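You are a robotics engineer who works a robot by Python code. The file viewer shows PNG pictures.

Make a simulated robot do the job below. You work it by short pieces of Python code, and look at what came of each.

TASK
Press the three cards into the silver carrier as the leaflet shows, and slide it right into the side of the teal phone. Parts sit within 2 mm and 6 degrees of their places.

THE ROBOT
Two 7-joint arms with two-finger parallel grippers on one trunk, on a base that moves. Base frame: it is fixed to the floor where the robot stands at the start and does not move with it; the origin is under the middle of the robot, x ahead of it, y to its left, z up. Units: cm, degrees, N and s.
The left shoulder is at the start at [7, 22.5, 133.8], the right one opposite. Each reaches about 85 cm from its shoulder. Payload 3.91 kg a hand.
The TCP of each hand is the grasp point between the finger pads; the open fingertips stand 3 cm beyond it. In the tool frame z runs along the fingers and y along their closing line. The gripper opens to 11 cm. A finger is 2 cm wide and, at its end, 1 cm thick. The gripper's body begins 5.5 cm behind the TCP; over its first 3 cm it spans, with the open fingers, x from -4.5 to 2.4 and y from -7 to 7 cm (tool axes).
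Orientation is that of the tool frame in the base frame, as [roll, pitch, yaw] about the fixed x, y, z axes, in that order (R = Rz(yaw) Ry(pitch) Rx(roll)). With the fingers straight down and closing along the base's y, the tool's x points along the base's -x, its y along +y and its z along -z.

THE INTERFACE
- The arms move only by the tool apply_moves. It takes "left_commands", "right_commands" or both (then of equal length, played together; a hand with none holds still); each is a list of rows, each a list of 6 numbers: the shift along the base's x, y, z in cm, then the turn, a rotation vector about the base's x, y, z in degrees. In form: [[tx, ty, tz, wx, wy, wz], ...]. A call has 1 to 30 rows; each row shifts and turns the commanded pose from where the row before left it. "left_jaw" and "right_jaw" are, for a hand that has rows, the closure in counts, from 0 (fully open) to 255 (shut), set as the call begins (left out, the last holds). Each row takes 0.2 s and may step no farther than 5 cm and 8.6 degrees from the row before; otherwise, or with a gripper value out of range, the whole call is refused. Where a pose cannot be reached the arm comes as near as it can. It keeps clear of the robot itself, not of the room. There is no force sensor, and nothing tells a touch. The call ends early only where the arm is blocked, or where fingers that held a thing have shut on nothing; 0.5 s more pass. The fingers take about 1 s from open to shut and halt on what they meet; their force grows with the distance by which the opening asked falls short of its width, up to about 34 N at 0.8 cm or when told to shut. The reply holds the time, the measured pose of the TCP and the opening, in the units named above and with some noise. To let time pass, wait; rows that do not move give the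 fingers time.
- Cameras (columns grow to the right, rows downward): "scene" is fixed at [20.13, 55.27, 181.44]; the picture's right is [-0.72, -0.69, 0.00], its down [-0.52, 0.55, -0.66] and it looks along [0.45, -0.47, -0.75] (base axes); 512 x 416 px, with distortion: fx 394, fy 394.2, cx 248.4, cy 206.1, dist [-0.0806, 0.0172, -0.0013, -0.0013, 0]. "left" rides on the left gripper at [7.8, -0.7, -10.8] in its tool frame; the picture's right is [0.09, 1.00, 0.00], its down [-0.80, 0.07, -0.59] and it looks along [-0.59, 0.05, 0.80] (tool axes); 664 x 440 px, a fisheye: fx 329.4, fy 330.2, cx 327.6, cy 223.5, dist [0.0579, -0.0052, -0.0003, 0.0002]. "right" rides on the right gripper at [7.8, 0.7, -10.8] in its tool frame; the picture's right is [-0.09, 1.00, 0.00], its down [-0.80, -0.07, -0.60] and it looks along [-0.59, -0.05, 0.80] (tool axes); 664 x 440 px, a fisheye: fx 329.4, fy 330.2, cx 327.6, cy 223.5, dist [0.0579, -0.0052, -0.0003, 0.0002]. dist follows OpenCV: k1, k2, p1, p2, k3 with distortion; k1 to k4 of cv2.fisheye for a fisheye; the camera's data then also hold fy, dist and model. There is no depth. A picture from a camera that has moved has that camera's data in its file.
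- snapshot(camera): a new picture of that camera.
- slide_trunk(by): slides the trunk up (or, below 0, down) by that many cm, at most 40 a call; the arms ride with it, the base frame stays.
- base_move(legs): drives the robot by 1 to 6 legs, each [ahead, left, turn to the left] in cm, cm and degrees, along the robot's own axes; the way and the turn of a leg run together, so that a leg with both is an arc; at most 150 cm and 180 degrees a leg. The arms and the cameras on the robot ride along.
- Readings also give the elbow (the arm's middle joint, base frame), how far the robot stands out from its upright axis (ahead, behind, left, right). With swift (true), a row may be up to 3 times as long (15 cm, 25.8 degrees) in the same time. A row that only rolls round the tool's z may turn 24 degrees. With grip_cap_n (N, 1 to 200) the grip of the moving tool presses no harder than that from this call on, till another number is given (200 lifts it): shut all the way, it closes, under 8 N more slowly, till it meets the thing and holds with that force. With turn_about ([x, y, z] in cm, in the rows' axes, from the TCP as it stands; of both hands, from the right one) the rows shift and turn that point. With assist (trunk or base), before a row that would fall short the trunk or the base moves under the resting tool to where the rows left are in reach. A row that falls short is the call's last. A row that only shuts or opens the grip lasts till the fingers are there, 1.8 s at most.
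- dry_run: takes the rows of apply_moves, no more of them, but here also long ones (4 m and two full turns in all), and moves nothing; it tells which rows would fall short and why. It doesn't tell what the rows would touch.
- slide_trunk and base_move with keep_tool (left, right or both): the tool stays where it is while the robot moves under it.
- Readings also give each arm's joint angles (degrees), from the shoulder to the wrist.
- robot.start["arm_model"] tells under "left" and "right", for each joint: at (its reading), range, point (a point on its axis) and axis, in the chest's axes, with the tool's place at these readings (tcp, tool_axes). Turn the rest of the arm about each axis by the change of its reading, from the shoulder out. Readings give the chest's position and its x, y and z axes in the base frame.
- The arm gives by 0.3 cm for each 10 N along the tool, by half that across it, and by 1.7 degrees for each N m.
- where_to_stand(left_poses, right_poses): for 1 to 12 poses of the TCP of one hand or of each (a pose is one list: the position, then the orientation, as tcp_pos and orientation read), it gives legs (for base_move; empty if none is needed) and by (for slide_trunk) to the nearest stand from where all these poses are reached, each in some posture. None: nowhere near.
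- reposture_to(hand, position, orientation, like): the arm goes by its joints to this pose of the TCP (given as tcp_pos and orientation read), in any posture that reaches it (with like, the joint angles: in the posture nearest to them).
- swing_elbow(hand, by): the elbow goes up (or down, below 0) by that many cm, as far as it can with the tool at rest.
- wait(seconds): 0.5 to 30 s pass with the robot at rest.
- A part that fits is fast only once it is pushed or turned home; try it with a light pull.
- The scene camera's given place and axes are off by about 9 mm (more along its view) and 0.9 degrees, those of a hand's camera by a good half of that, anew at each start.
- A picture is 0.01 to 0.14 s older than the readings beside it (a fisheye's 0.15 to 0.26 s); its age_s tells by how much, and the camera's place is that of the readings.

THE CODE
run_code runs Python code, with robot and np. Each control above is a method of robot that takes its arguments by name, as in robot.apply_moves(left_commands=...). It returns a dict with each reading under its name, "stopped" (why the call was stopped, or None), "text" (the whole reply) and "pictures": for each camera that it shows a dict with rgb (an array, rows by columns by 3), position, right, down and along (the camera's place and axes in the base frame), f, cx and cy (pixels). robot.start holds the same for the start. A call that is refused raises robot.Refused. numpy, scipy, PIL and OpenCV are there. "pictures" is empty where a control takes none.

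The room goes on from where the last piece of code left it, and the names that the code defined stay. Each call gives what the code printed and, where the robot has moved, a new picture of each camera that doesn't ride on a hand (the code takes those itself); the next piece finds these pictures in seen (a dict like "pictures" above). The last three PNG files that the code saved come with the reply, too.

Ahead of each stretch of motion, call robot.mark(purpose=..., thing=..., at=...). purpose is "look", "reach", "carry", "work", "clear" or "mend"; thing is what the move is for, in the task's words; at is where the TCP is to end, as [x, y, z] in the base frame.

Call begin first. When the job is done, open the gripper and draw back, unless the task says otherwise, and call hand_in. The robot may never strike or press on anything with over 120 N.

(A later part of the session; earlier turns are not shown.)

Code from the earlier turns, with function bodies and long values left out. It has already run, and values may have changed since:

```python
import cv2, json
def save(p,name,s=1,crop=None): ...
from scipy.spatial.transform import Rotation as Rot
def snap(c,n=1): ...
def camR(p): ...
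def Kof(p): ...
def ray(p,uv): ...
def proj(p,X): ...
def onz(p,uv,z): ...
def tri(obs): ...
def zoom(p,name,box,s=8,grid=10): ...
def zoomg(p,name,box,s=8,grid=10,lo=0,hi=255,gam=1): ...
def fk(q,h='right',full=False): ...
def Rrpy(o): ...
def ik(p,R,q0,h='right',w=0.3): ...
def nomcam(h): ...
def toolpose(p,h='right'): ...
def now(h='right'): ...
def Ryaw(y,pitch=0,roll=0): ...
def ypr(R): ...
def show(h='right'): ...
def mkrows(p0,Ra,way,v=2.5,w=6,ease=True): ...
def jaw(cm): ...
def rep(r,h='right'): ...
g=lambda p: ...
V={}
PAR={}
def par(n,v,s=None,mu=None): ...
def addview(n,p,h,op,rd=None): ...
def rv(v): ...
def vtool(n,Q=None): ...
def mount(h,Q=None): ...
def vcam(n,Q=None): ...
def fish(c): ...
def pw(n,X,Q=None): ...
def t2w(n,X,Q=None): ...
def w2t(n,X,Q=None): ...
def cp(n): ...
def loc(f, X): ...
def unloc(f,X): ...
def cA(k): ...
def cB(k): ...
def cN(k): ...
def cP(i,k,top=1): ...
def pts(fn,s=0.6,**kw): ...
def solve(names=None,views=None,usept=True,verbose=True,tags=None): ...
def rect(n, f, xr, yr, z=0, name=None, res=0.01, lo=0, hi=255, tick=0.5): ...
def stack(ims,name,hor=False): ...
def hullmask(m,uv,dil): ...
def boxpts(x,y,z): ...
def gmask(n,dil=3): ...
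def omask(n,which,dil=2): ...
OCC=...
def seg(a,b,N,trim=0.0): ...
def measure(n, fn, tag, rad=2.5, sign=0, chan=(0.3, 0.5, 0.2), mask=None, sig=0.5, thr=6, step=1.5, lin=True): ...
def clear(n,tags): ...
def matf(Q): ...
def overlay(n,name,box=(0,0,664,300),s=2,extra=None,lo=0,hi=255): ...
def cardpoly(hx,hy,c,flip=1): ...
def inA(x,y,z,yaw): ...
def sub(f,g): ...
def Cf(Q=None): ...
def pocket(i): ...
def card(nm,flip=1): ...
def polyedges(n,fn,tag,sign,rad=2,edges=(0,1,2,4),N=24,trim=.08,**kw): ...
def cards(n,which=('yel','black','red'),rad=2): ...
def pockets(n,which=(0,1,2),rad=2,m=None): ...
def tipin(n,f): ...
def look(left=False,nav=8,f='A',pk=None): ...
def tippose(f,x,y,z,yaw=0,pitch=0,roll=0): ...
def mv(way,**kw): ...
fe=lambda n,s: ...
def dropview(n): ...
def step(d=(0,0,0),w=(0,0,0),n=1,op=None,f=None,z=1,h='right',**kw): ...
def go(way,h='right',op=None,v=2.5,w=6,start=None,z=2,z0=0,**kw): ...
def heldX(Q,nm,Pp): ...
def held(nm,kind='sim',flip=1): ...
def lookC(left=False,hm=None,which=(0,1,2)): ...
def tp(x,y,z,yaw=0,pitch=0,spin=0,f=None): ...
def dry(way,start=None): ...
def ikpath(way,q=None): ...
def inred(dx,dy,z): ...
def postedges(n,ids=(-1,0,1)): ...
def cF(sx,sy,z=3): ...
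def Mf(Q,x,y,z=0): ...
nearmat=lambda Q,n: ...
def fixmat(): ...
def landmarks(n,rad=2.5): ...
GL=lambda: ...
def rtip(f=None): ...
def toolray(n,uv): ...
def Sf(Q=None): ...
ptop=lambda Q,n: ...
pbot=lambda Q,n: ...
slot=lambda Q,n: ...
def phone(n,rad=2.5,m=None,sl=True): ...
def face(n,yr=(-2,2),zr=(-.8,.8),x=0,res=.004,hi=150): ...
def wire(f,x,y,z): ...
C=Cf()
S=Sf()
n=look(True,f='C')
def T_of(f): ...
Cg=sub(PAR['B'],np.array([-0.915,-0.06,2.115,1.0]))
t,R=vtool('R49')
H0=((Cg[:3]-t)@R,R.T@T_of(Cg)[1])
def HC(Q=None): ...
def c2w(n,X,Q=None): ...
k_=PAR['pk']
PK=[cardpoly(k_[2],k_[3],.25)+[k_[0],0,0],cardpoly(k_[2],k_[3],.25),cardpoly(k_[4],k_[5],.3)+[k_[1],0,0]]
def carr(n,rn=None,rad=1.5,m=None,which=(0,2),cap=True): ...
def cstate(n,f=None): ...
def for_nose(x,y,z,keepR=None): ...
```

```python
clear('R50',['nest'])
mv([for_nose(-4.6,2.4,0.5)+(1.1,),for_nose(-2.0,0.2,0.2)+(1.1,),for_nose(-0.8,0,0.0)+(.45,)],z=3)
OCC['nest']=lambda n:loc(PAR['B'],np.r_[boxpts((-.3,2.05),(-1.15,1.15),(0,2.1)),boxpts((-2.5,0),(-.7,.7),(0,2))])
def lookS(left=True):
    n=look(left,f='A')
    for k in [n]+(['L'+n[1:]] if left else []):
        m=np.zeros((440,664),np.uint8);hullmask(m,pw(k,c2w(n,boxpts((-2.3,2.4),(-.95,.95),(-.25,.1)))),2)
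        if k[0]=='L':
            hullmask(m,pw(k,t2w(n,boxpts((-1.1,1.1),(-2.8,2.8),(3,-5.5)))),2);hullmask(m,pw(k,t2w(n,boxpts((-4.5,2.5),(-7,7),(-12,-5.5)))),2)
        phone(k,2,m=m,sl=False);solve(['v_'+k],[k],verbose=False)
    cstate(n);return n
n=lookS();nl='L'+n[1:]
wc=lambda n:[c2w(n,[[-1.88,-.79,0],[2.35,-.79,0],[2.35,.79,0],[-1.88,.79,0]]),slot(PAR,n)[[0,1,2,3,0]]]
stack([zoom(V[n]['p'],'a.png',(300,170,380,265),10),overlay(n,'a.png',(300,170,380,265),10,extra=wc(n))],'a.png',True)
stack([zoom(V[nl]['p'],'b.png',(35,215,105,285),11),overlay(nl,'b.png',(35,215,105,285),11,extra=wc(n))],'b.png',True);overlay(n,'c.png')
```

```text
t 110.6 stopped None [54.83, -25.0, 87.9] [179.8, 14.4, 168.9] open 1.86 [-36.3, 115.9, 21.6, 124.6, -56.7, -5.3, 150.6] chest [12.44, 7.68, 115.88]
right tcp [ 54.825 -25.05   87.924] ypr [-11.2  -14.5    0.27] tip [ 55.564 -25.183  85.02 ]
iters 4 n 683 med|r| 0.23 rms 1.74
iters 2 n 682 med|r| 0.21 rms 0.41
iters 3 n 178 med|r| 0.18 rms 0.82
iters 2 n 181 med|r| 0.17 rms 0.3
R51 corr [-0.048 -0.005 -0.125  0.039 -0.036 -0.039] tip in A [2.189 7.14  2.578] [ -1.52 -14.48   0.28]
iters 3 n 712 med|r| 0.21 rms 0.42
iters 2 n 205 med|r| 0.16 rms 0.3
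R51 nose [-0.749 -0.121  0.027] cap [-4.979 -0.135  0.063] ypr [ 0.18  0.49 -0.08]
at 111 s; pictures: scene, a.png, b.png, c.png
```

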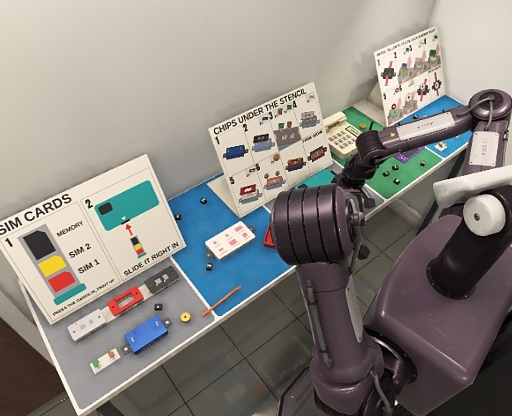

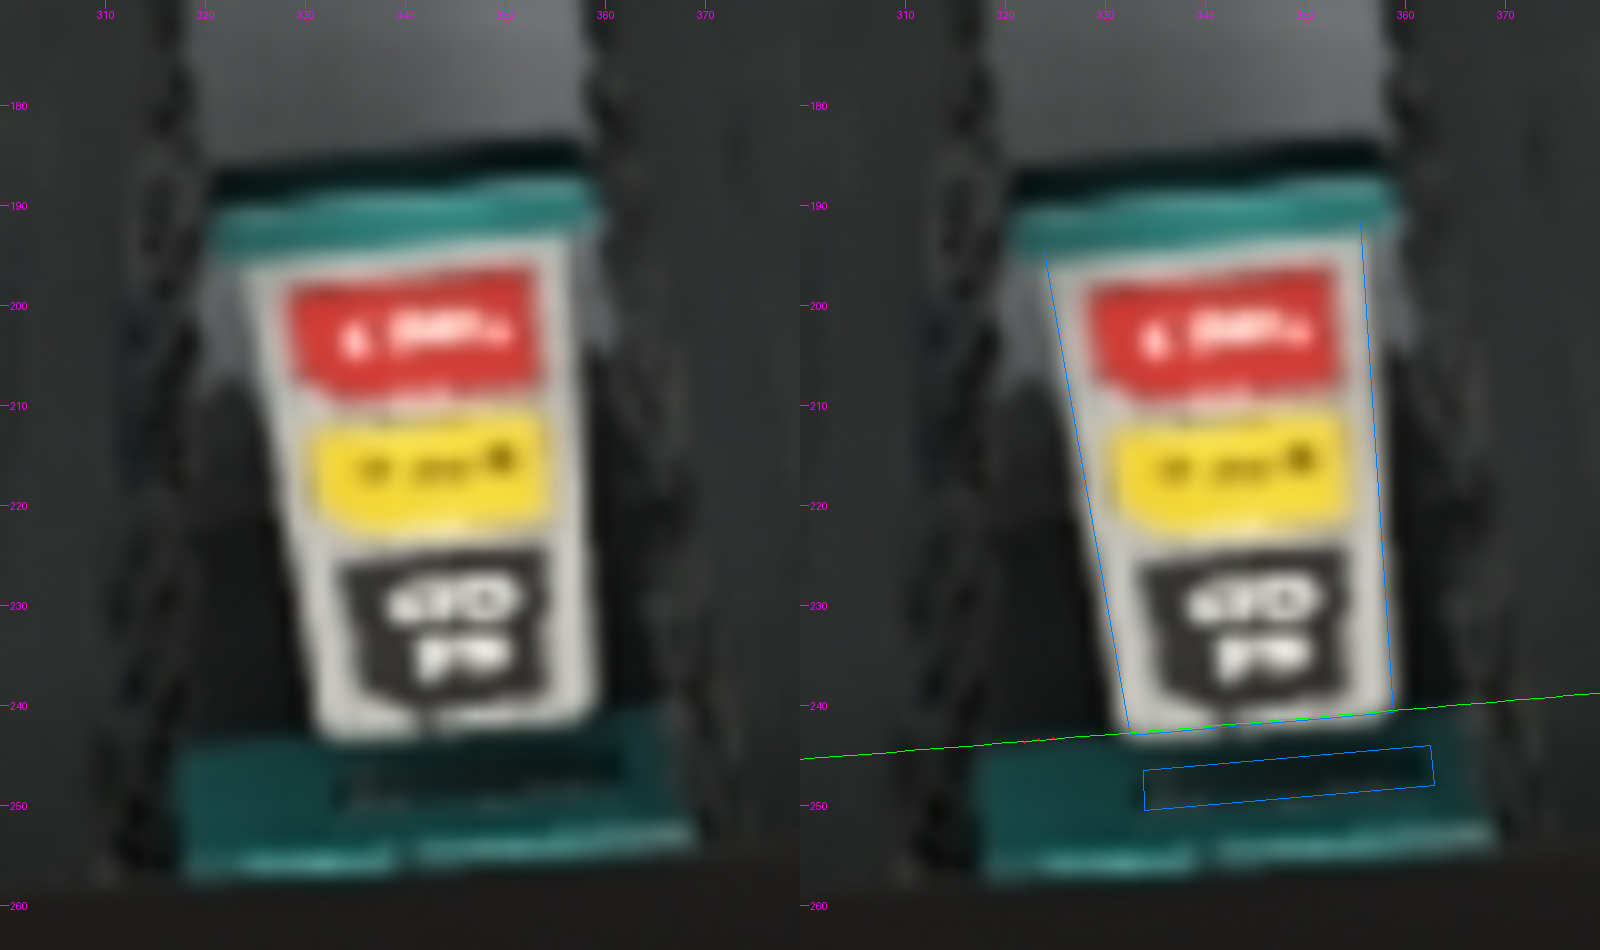

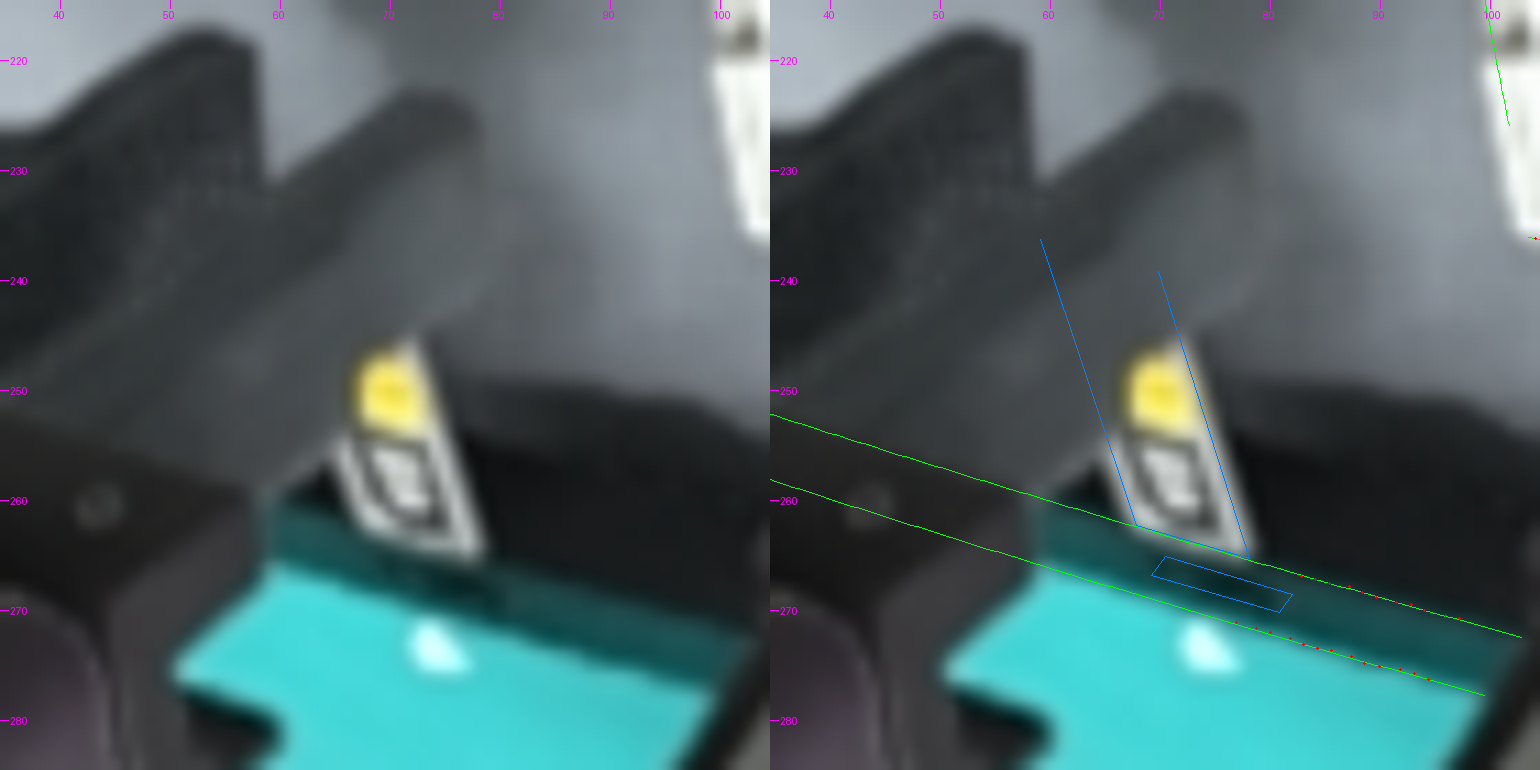

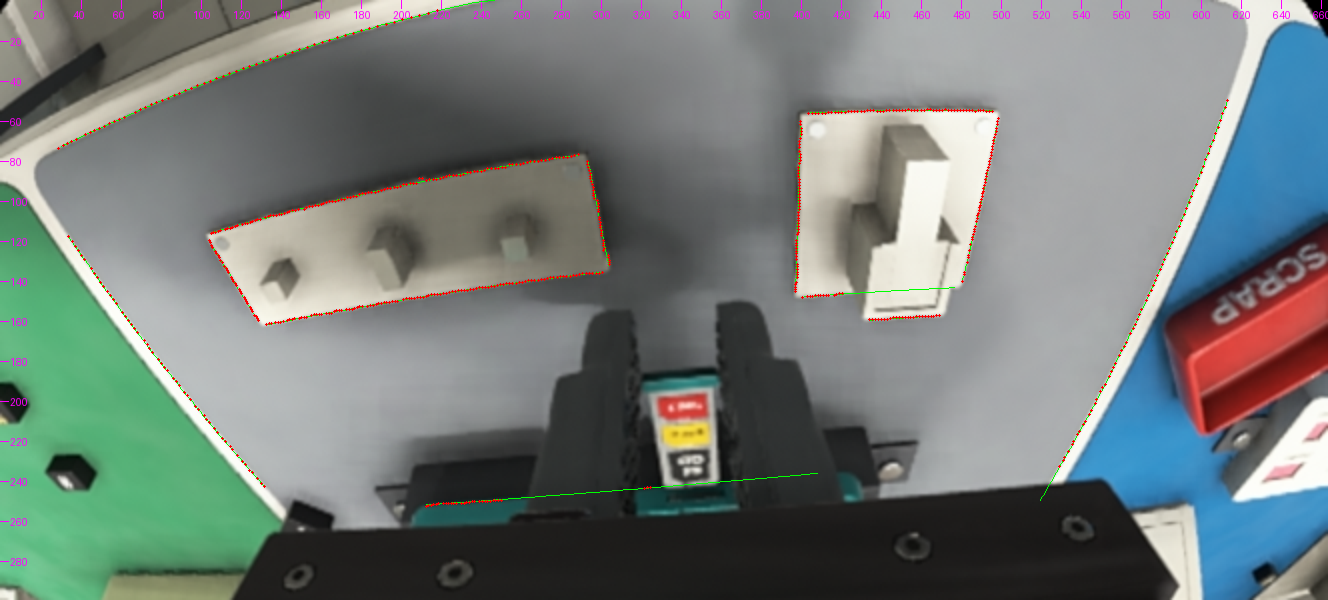

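```python
robot.mark(purpose='work',thing='silver carrier',at=for_nose(4.23,0,0)[0].tolist())
step((0.57,0.08,-0.015),n=3,z=3,f=S);n=lookS();nl='L'+n[1:]
def pics(n):
    nl='L'+n[1:]
    stack([zoomg(V[n]['p'],'a.png',(300,170,380,265),10,gam=.65),overlay(n,'a.png',(300,170,380,265),10,extra=wc(n))],'a.png',True)
    if nl in V: stack([zoom(V[nl]['p'],'b.png',(35,215,105,285),9),overlay(nl,'b.png',(35,215,105,285),9,extra=wc(n))],'b.png',True)
pics(n)
```

```text
t 111.9 stopped None [55.3, -25.05, 87.73] [179.9, 14.4, 168.9] open 1.86 [-37.2, 116.8, 22.2, 123.7, -56.1, -4.8, 150.6] chest [12.46, 7.69, 115.88]
right tcp [ 55.247 -24.94   87.815] ypr [-11.19 -14.45   0.25] tip [ 55.984 -25.073  84.91 ]
iters 4 n 684 med|r| 0.18 rms 0.41
iters 2 n 683 med|r| 0.19 rms 0.42
iters 3 n 177 med|r| 0.2 rms 0.65
iters 1 n 181 med|r| 0.2 rms 0.3
R52 corr [-0.005 -0.037 -0.008  0.086 -0.058 -0.022] tip in A [2.671 7.22  2.555] [ -1.51 -14.46   0.27]
iters 3 n 715 med|r| 0.2 rms 0.43
iters 2 n 200 med|r| 0.19 rms 0.31
R52 nose [-0.267 -0.04   0.001] cap [-4.497 -0.054  0.039] ypr [ 0.19  0.51 -0.09]
at 112 s; pictures: scene, a.png, b.png
```

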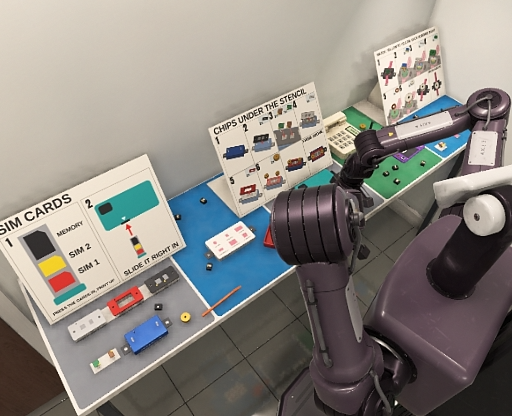

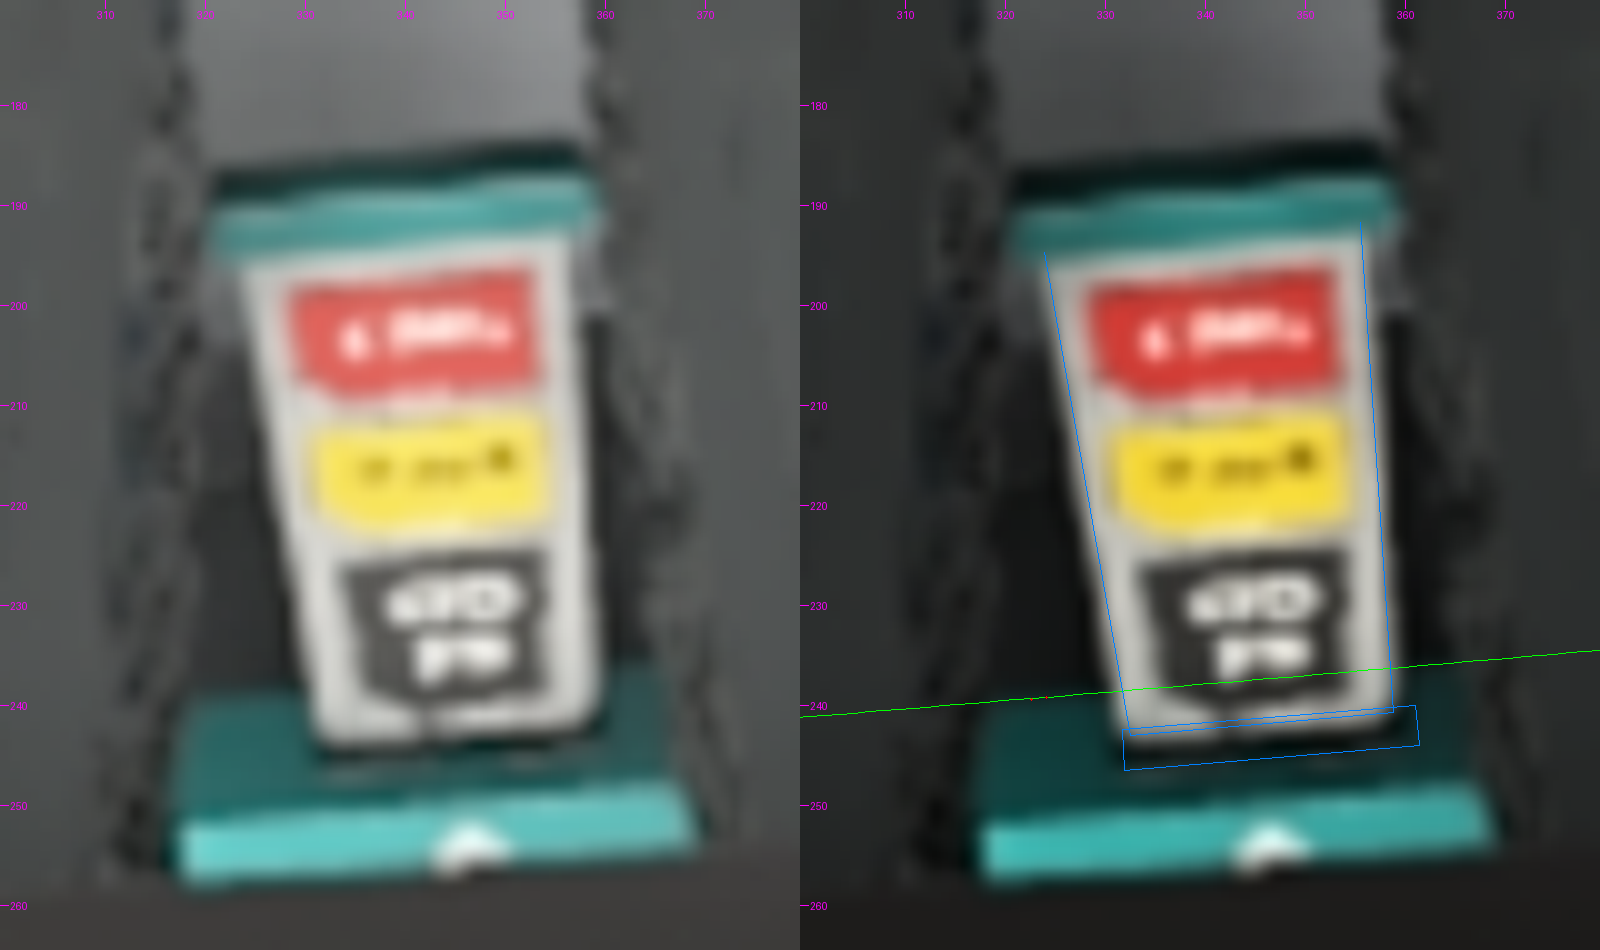

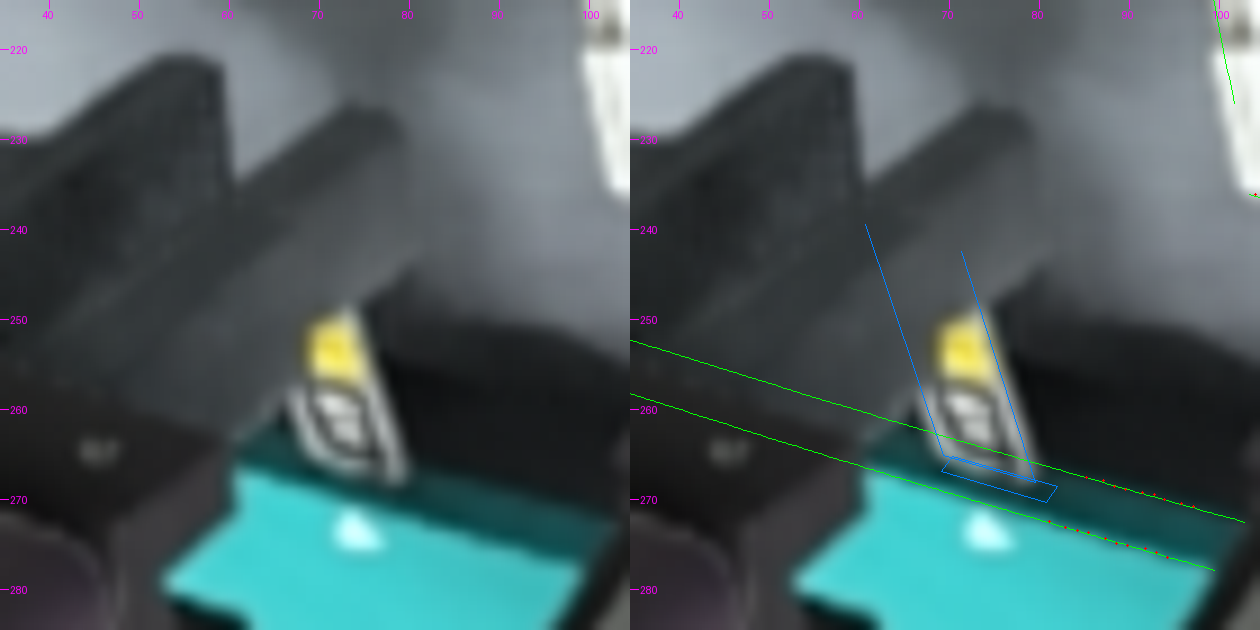

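```python
step((0.65,0.0,0.0),n=5,z=2,f=S);n=lookS();pics(n)
```

```text
t 113.4 stopped None [55.86, -25.1, 87.6] [179.9, 14.4, 168.9] open 1.86 [-38.2, 117.8, 22.8, 122.4, -55.5, -4.2, 150.5] chest [12.46, 7.68, 115.88]
right tcp [ 55.82  -25.047  87.778] ypr [-11.21 -14.41   0.22] tip [ 56.554 -25.181  84.873]
iters 3 n 687 med|r| 0.19 rms 0.39
iters 1 n 687 med|r| 0.19 rms 0.39
iters 3 n 177 med|r| 0.19 rms 0.82
iters 2 n 180 med|r| 0.16 rms 0.27
R53 corr [ 0.064 -0.034  0.044  0.099 -0.084 -0.027] tip in A [3.31  7.252 2.524] [ -1.53 -14.47   0.27]
iters 3 n 746 med|r| 0.21 rms 0.41
iters 2 n 196 med|r| 0.17 rms 0.28
R53 nose [ 0.372 -0.007 -0.03 ] cap [-3.858 -0.02   0.008] ypr [ 0.18  0.51 -0.09]
at 113 s; pictures: scene, a.png, b.png
```

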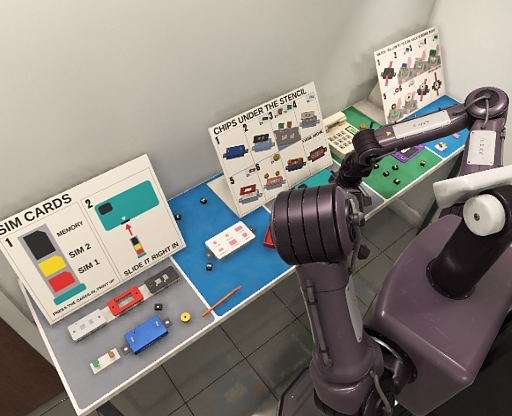

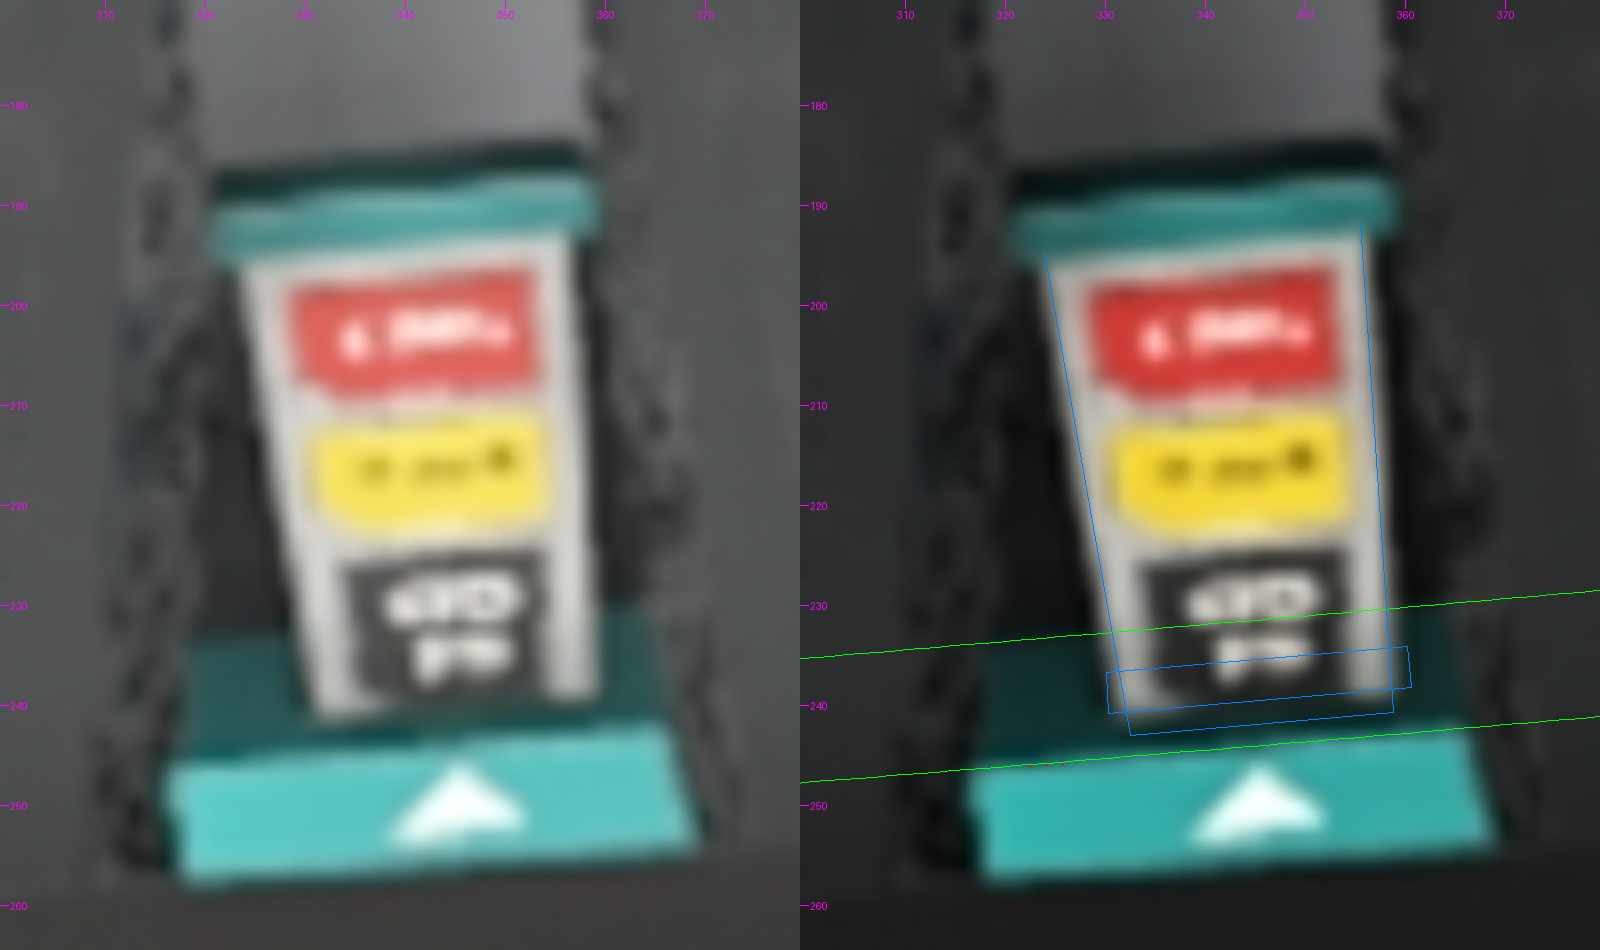

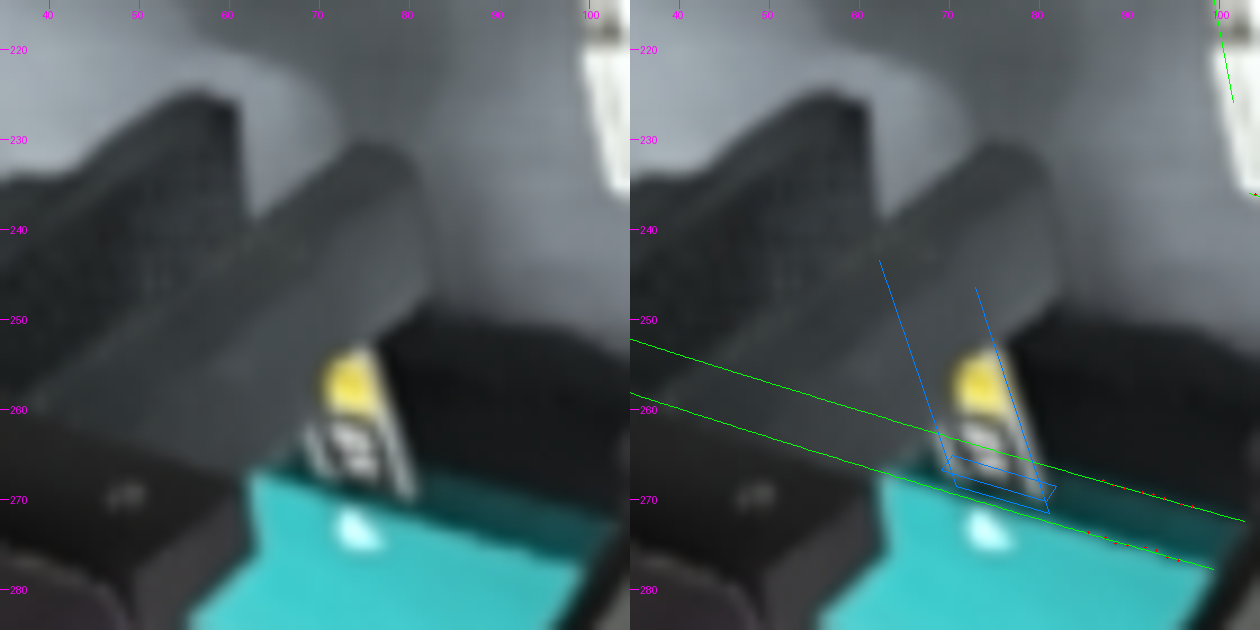

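```python
step((1.75,-0.01,0.06),n=7,z=2,f=S);n=lookS();pics(n)
```

```text
t 115.4 stopped None [57.52, -25.26, 87.76] [179.7, 14.6, 168.8] open 1.86 [-40.4, 120.1, 24.1, 119.2, -54.0, -2.5, 150.1] chest [12.44, 7.69, 115.88]
right tcp [ 57.578 -25.397  87.807] ypr [-11.33 -14.64   0.48] tip [ 58.326 -25.521  84.904]
iters 4 n 620 med|r| 0.19 rms 0.37
iters 2 n 623 med|r| 0.2 rms 0.37
iters 3 n 179 med|r| 0.18 rms 0.66
iters 2 n 181 med|r| 0.17 rms 0.27
R54 corr [-0.069 -0.005  0.032 -0.107  0.25  -0.017] tip in A [4.897 7.292 2.605] [ -1.56 -14.4    0.23]
iters 3 n 712 med|r| 0.23 rms 0.41
iters 2 n 194 med|r| 0.18 rms 0.28
R54 nose [1.961 0.032 0.036] cap [-2.269  0.022  0.082] ypr [ 0.13  0.62 -0.11]
at 115 s; pictures: scene, a.png, b.png
```

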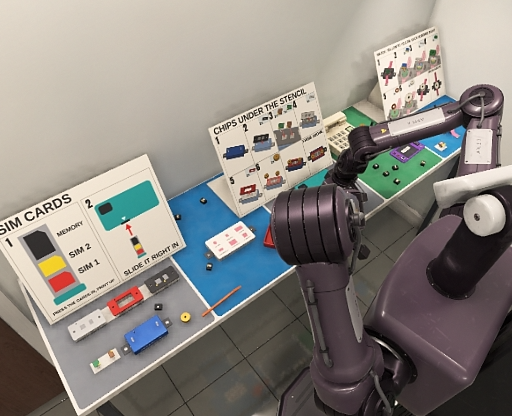

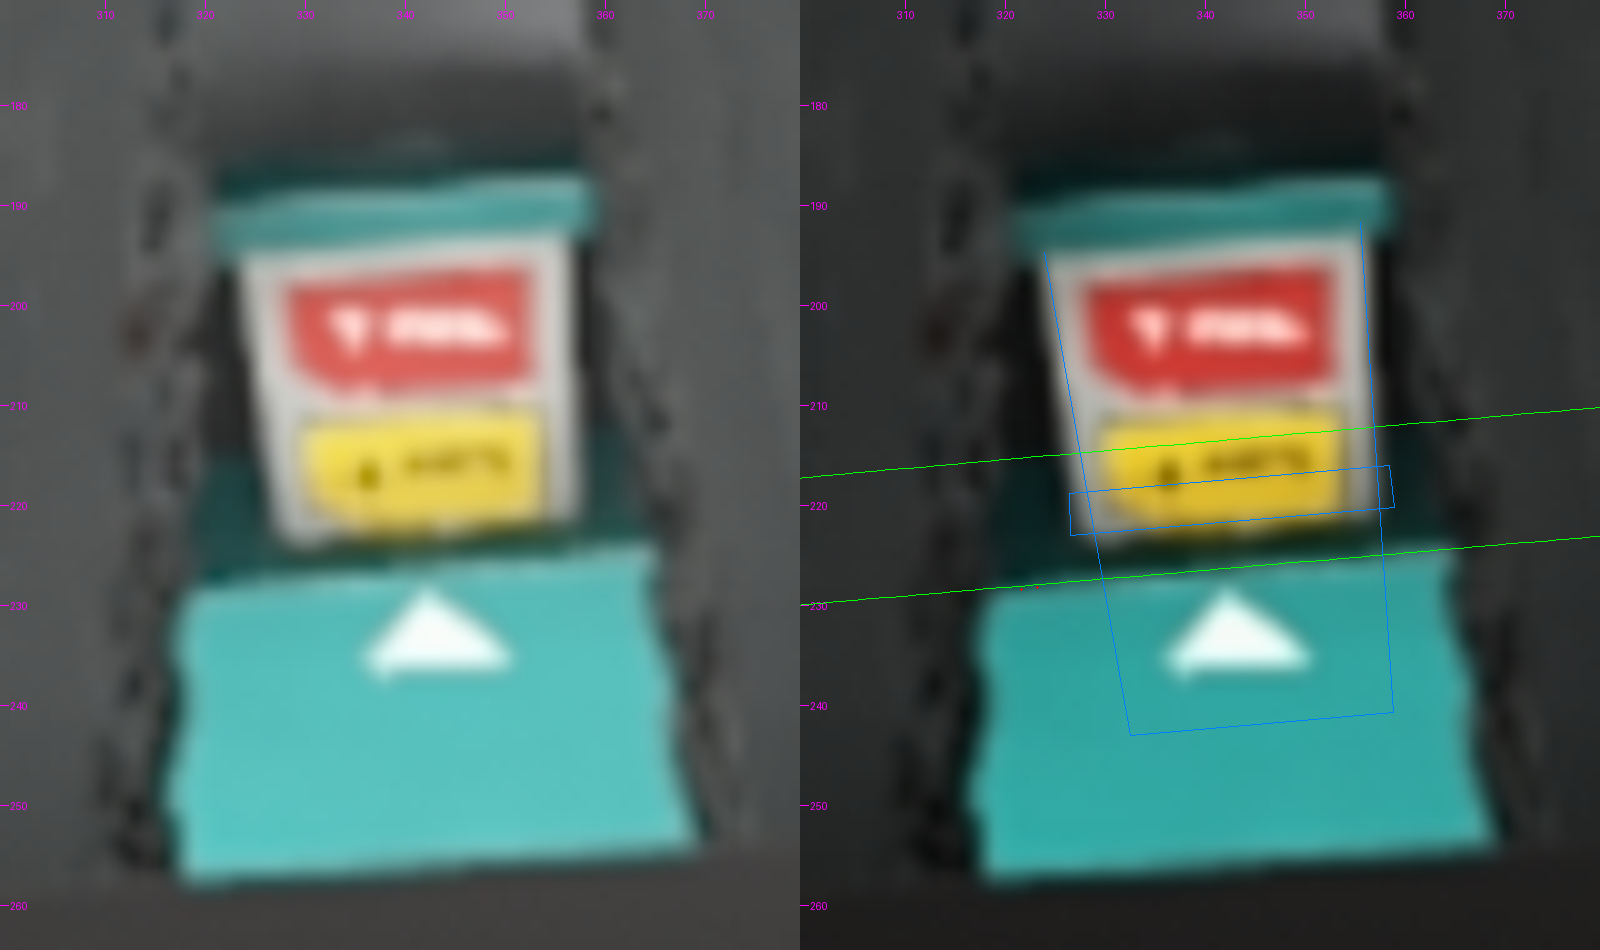

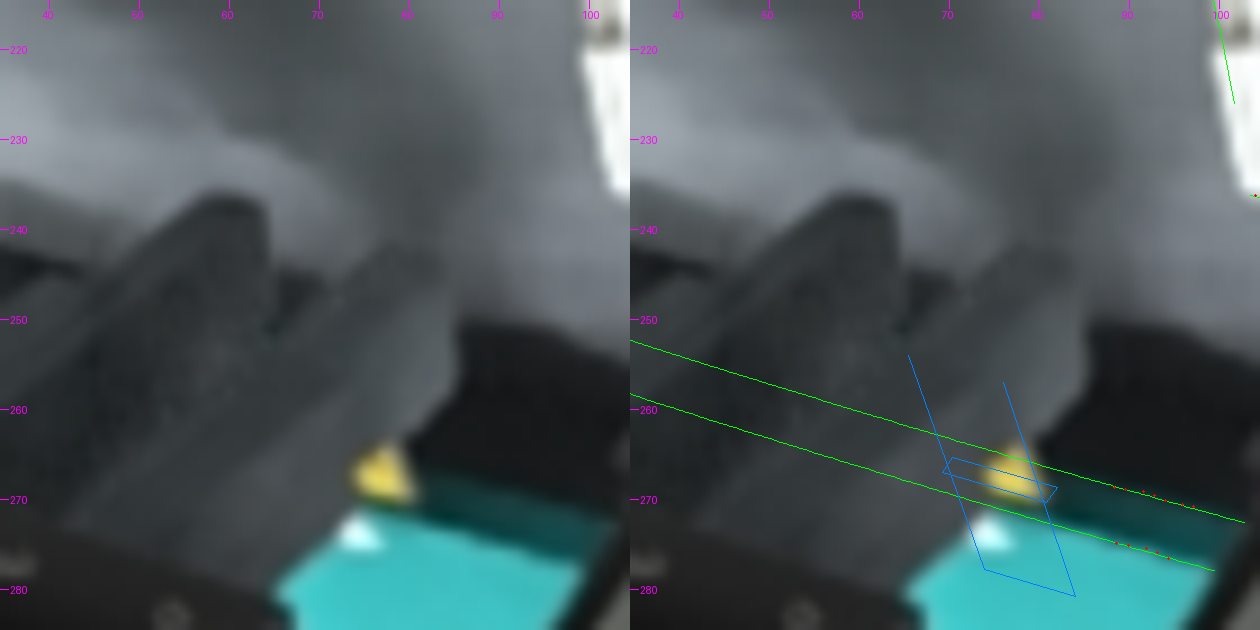

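```python
step((1.9,-0.06,-0.04),n=7,z=2,f=S);n=lookS();pics(n)
```

```text
t 117.2 stopped None [59.42, -25.61, 87.63] [179.8, 14.9, 168.8] open 1.86 [-43.0, 122.6, 25.5, 115.2, -52.3, -0.9, 149.5] chest [12.47, 7.71, 115.85]
right tcp [ 59.358 -25.757  87.823] ypr [-11.38 -14.83   0.34] tip [ 60.114 -25.891  84.923]
iters 3 n 490 med|r| 0.16 rms 0.29
iters 1 n 483 med|r| 0.15 rms 0.29
iters 3 n 178 med|r| 0.19 rms 0.81
iters 2 n 181 med|r| 0.16 rms 0.28
R55 corr [ 0.109 -0.034 -0.023  0.041 -0.06   0.039] tip in A [6.977 7.256 2.5  ] [ -1.58 -14.92   0.32]
iters 3 n 593 med|r| 0.21 rms 0.36
iters 1 n 204 med|r| 0.16 rms 0.28
R55 nose [ 4.035 -0.    -0.021] cap [-0.195 -0.01  -0.015] ypr [ 0.13  0.08 -0.04]
at 117 s; pictures: scene, a.png, b.png
```

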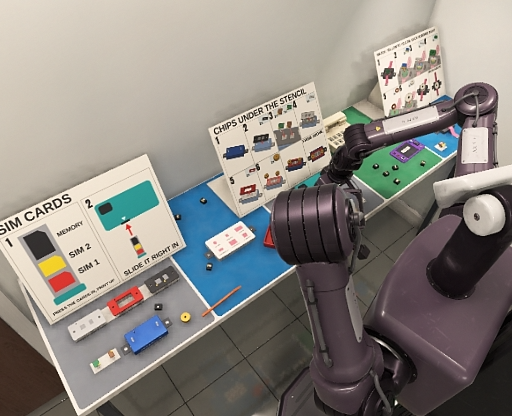

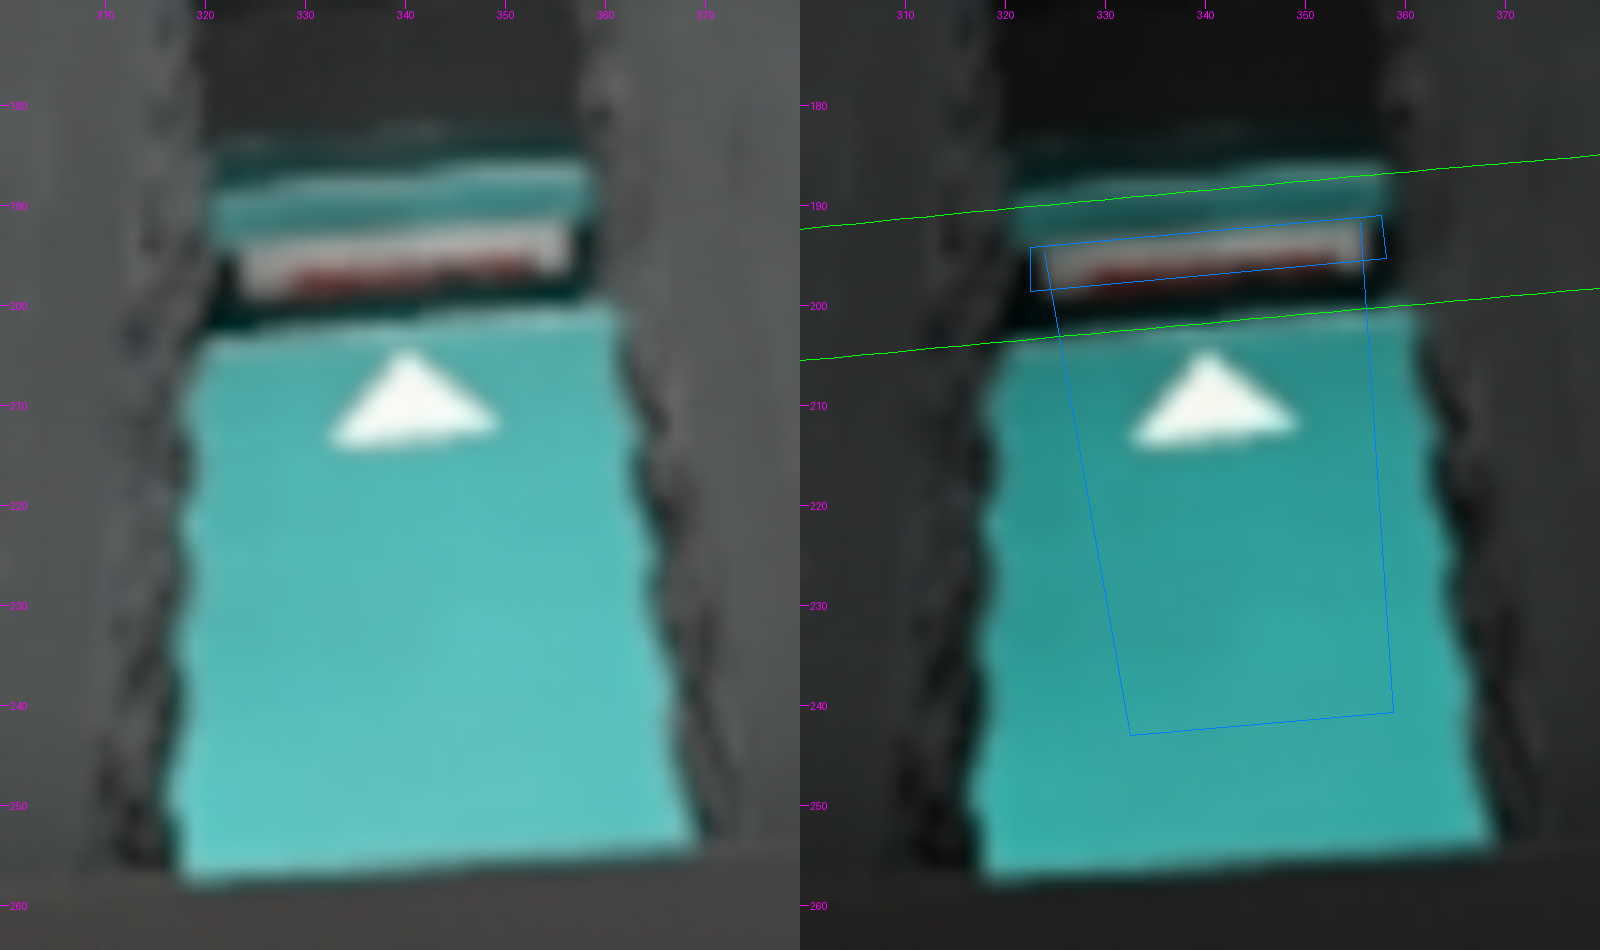

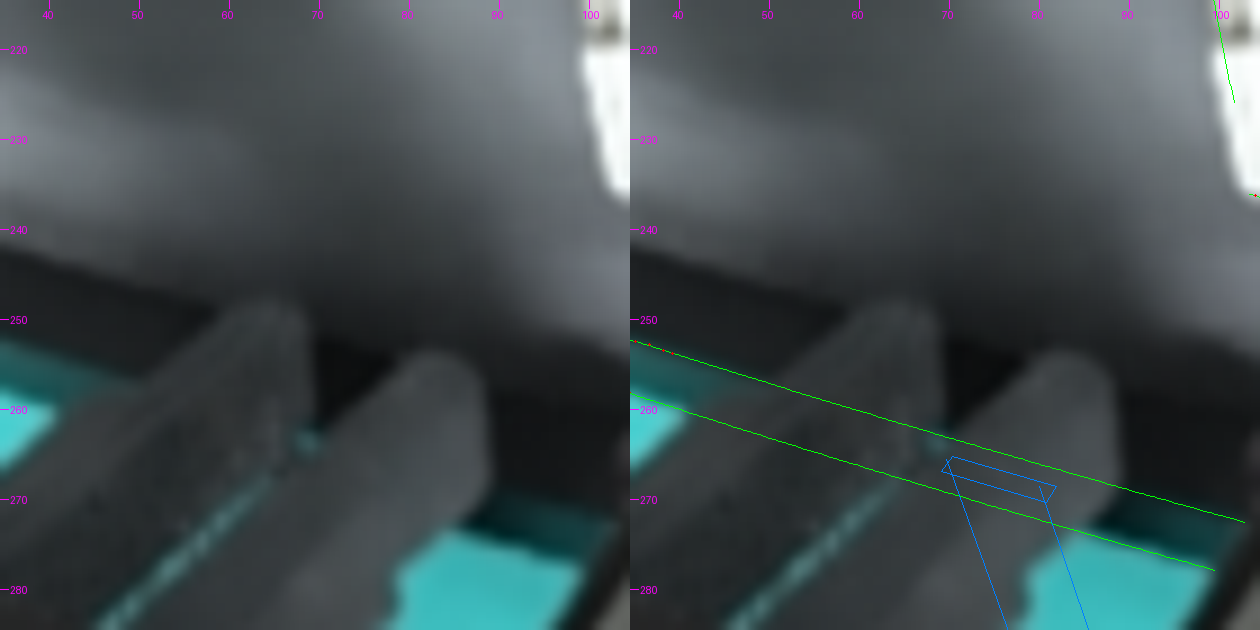

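```python
def capx(n):
    par('capx',[-.5]);fn=lambda Q,n:seg(loc(S,[Q['capx'][0],-.6,.165]),loc(S,[Q['capx'][0],.6,.165]),25)
    xs=np.arange(-1.3,.9,.02);I=V[n]['p']['f32']@np.array([.3,.5,.2],np.float32)
    pr=[]
    for x in xs:
        uv=pw(n,fn({'capx':[x]},n)).astype(np.float32);pr.append(cv2.remap(I,uv[None,:,0],uv[None,:,1],cv2.INTER_CUBIC).mean())
    g=np.gradient(pr);PAR.pop('capx')
    print(n,'edges at cap-top level',[(round(float(xs[i]),2),round(float(g[i]),1)) for i in range(1,len(g)-1) if abs(g[i])>1 and abs(g[i])>=abs(g[i-1]) and abs(g[i])>abs(g[i+1])])
capx(n)
step((0.38,0,0.02),n=4,z=3,f=S,op=0,grip_cap_n=16);n=lookS();capx(n);pics(n)
```

```text
R55 edges at cap-top level [(-1.06, 1.2), (-0.74, 9.7), (-0.58, -3.3), (-0.32, 7.9), (-0.1, -10.1), (0.3, 12.1), (0.48, -1.1), (0.68, 2.7), (0.76, 3.3), (0.86, 3.4)]
t 118.7 stopped None [59.73, -25.71, 87.63] [179.8, 14.2, 168.7] open 1.79 [-43.7, 123.5, 25.9, 114.1, -52.4, 0.3, 149.4] chest [12.41, 7.68, 115.79]
right tcp [ 59.588 -25.683  87.782] ypr [-11.21 -14.26   0.22] tip [ 60.315 -25.816  84.874]
iters 3 n 471 med|r| 0.13 rms 0.28
iters 2 n 473 med|r| 0.15 rms 0.28
iters 3 n 181 med|r| 0.19 rms 0.63
iters 1 n 179 med|r| 0.18 rms 0.28
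R56 corr [ 0.016 -0.048  0.022 -0.038 -0.011  0.024] tip in A [7.123 7.253 2.515] [ -1.54 -14.25   0.17]
iters 3 n 587 med|r| 0.22 rms 0.36
iters 1 n 202 med|r| 0.18 rms 0.28
R56 nose [ 4.186 -0.002 -0.066] cap [-0.044 -0.012 -0.011] ypr [ 0.14  0.75 -0.17]
R56 edges at cap-top level [(-0.9, 1.1), (-0.58, 8.8), (-0.42, -3.5), (-0.18, 7.8), (0.02, -12.1), (0.32, 12.4), (0.48, -1.1), (0.66, 3.4), (0.74, 3.3), (0.84, 3.4)]
at 119 s; pictures: scene, a.png, b.png
```

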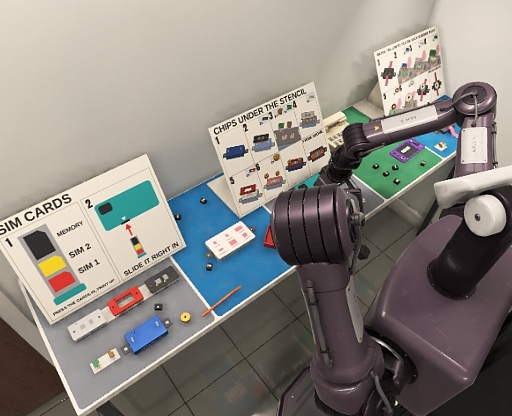

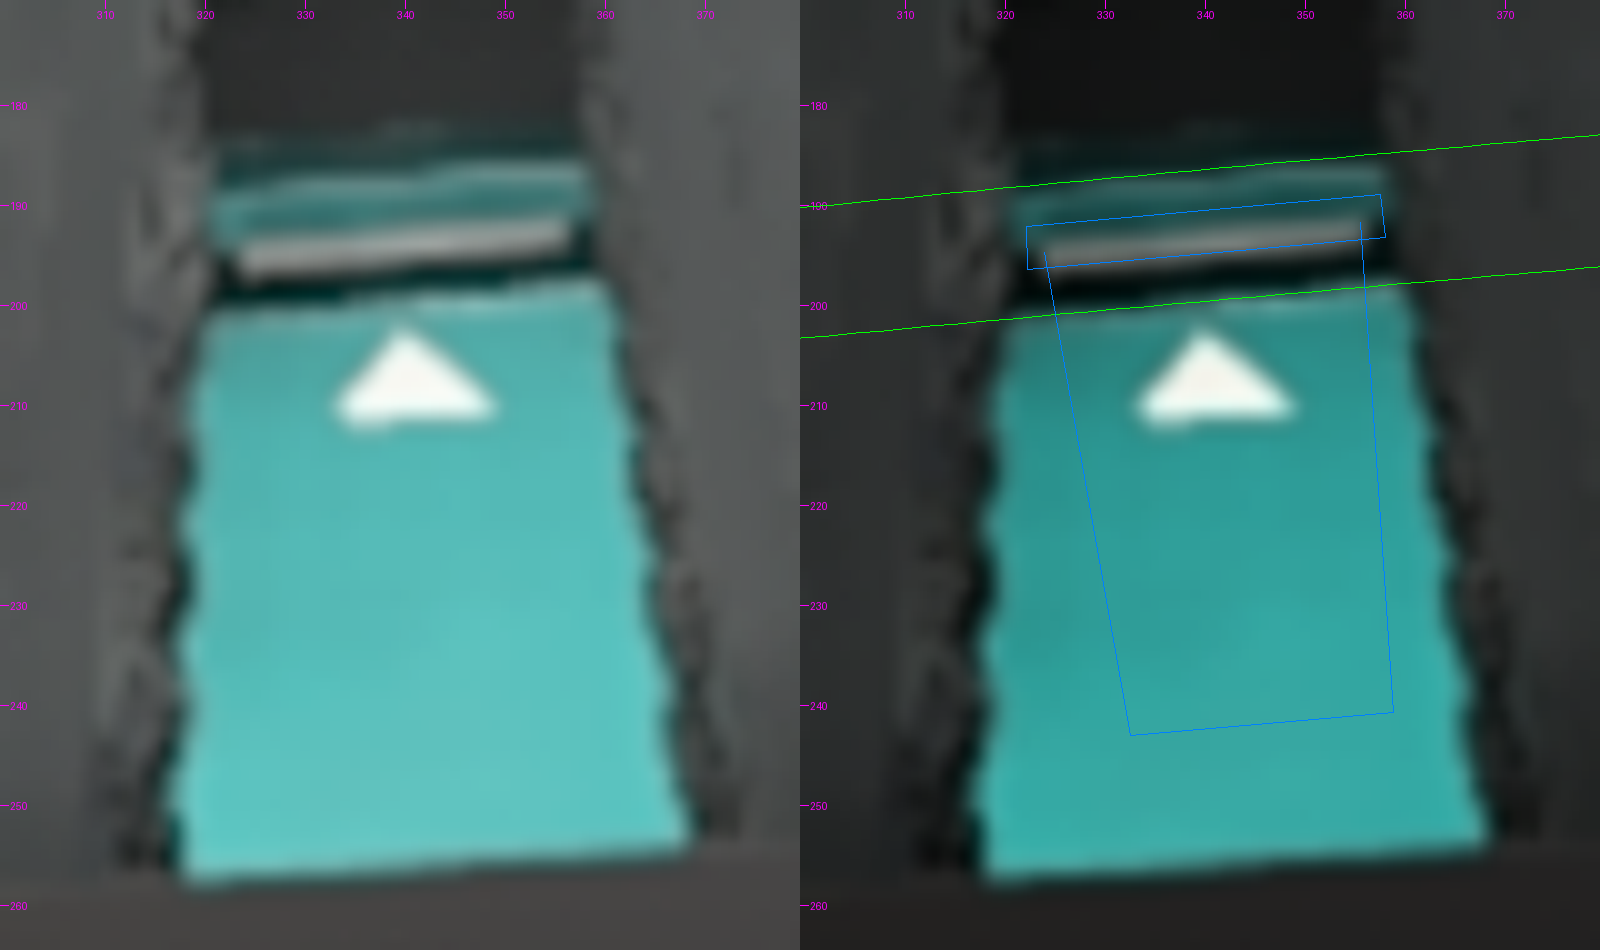

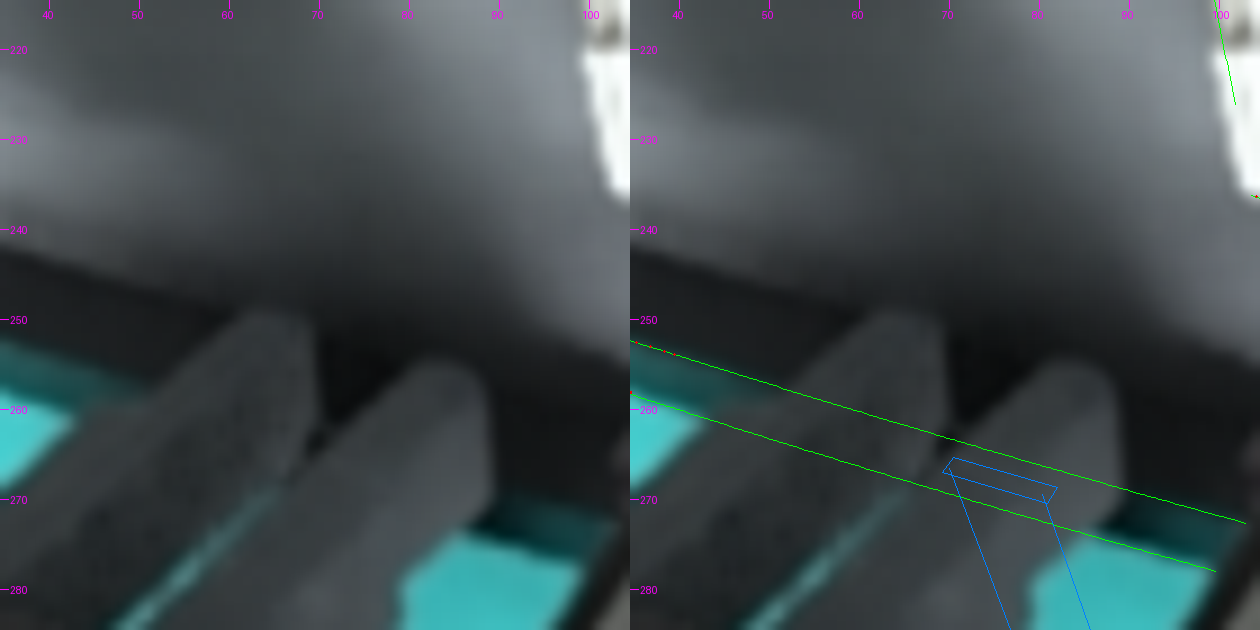

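```python
step((0.3,0,0.0),n=3,z=3,f=S);n=lookS();capx(n);pics(n)
```

```text
t 120.0 stopped None [59.75, -25.72, 87.64] [179.8, 13.9, 169.1] open 1.79 [-44.0, 123.8, 26.0, 113.7, -52.2, 0.8, 149.1] chest [12.3, 7.76, 115.81]
right tcp [ 59.753 -25.839  87.804] ypr [-11.06 -13.99   0.17] tip [ 60.466 -25.969  84.893]
iters 3 n 468 med|r| 0.15 rms 0.32
iters 1 n 471 med|r| 0.16 rms 0.33
iters 3 n 180 med|r| 0.21 rms 0.64
iters 1 n 181 med|r| 0.2 rms 0.29
R57 corr [-0.057  0.026  0.008 -0.017 -0.059 -0.043] tip in A [7.131 7.251 2.515] [ -1.34 -14.01   0.18]
iters 3 n 583 med|r| 0.22 rms 0.39
iters 1 n 206 med|r| 0.18 rms 0.29
R57 nose [ 4.196  0.014 -0.088] cap [-0.033 -0.011 -0.015] ypr [ 0.34  0.99 -0.15]
R57 edges at cap-top level [(-0.9, 1.1), (-0.58, 8.3), (-0.42, -3.6), (-0.18, 7.6), (0.02, -11.8), (0.3, 12.2), (0.66, 3.1), (0.76, 3.2), (0.84, 3.5)]
at 120 s; pictures: scene, a.png, b.png
```

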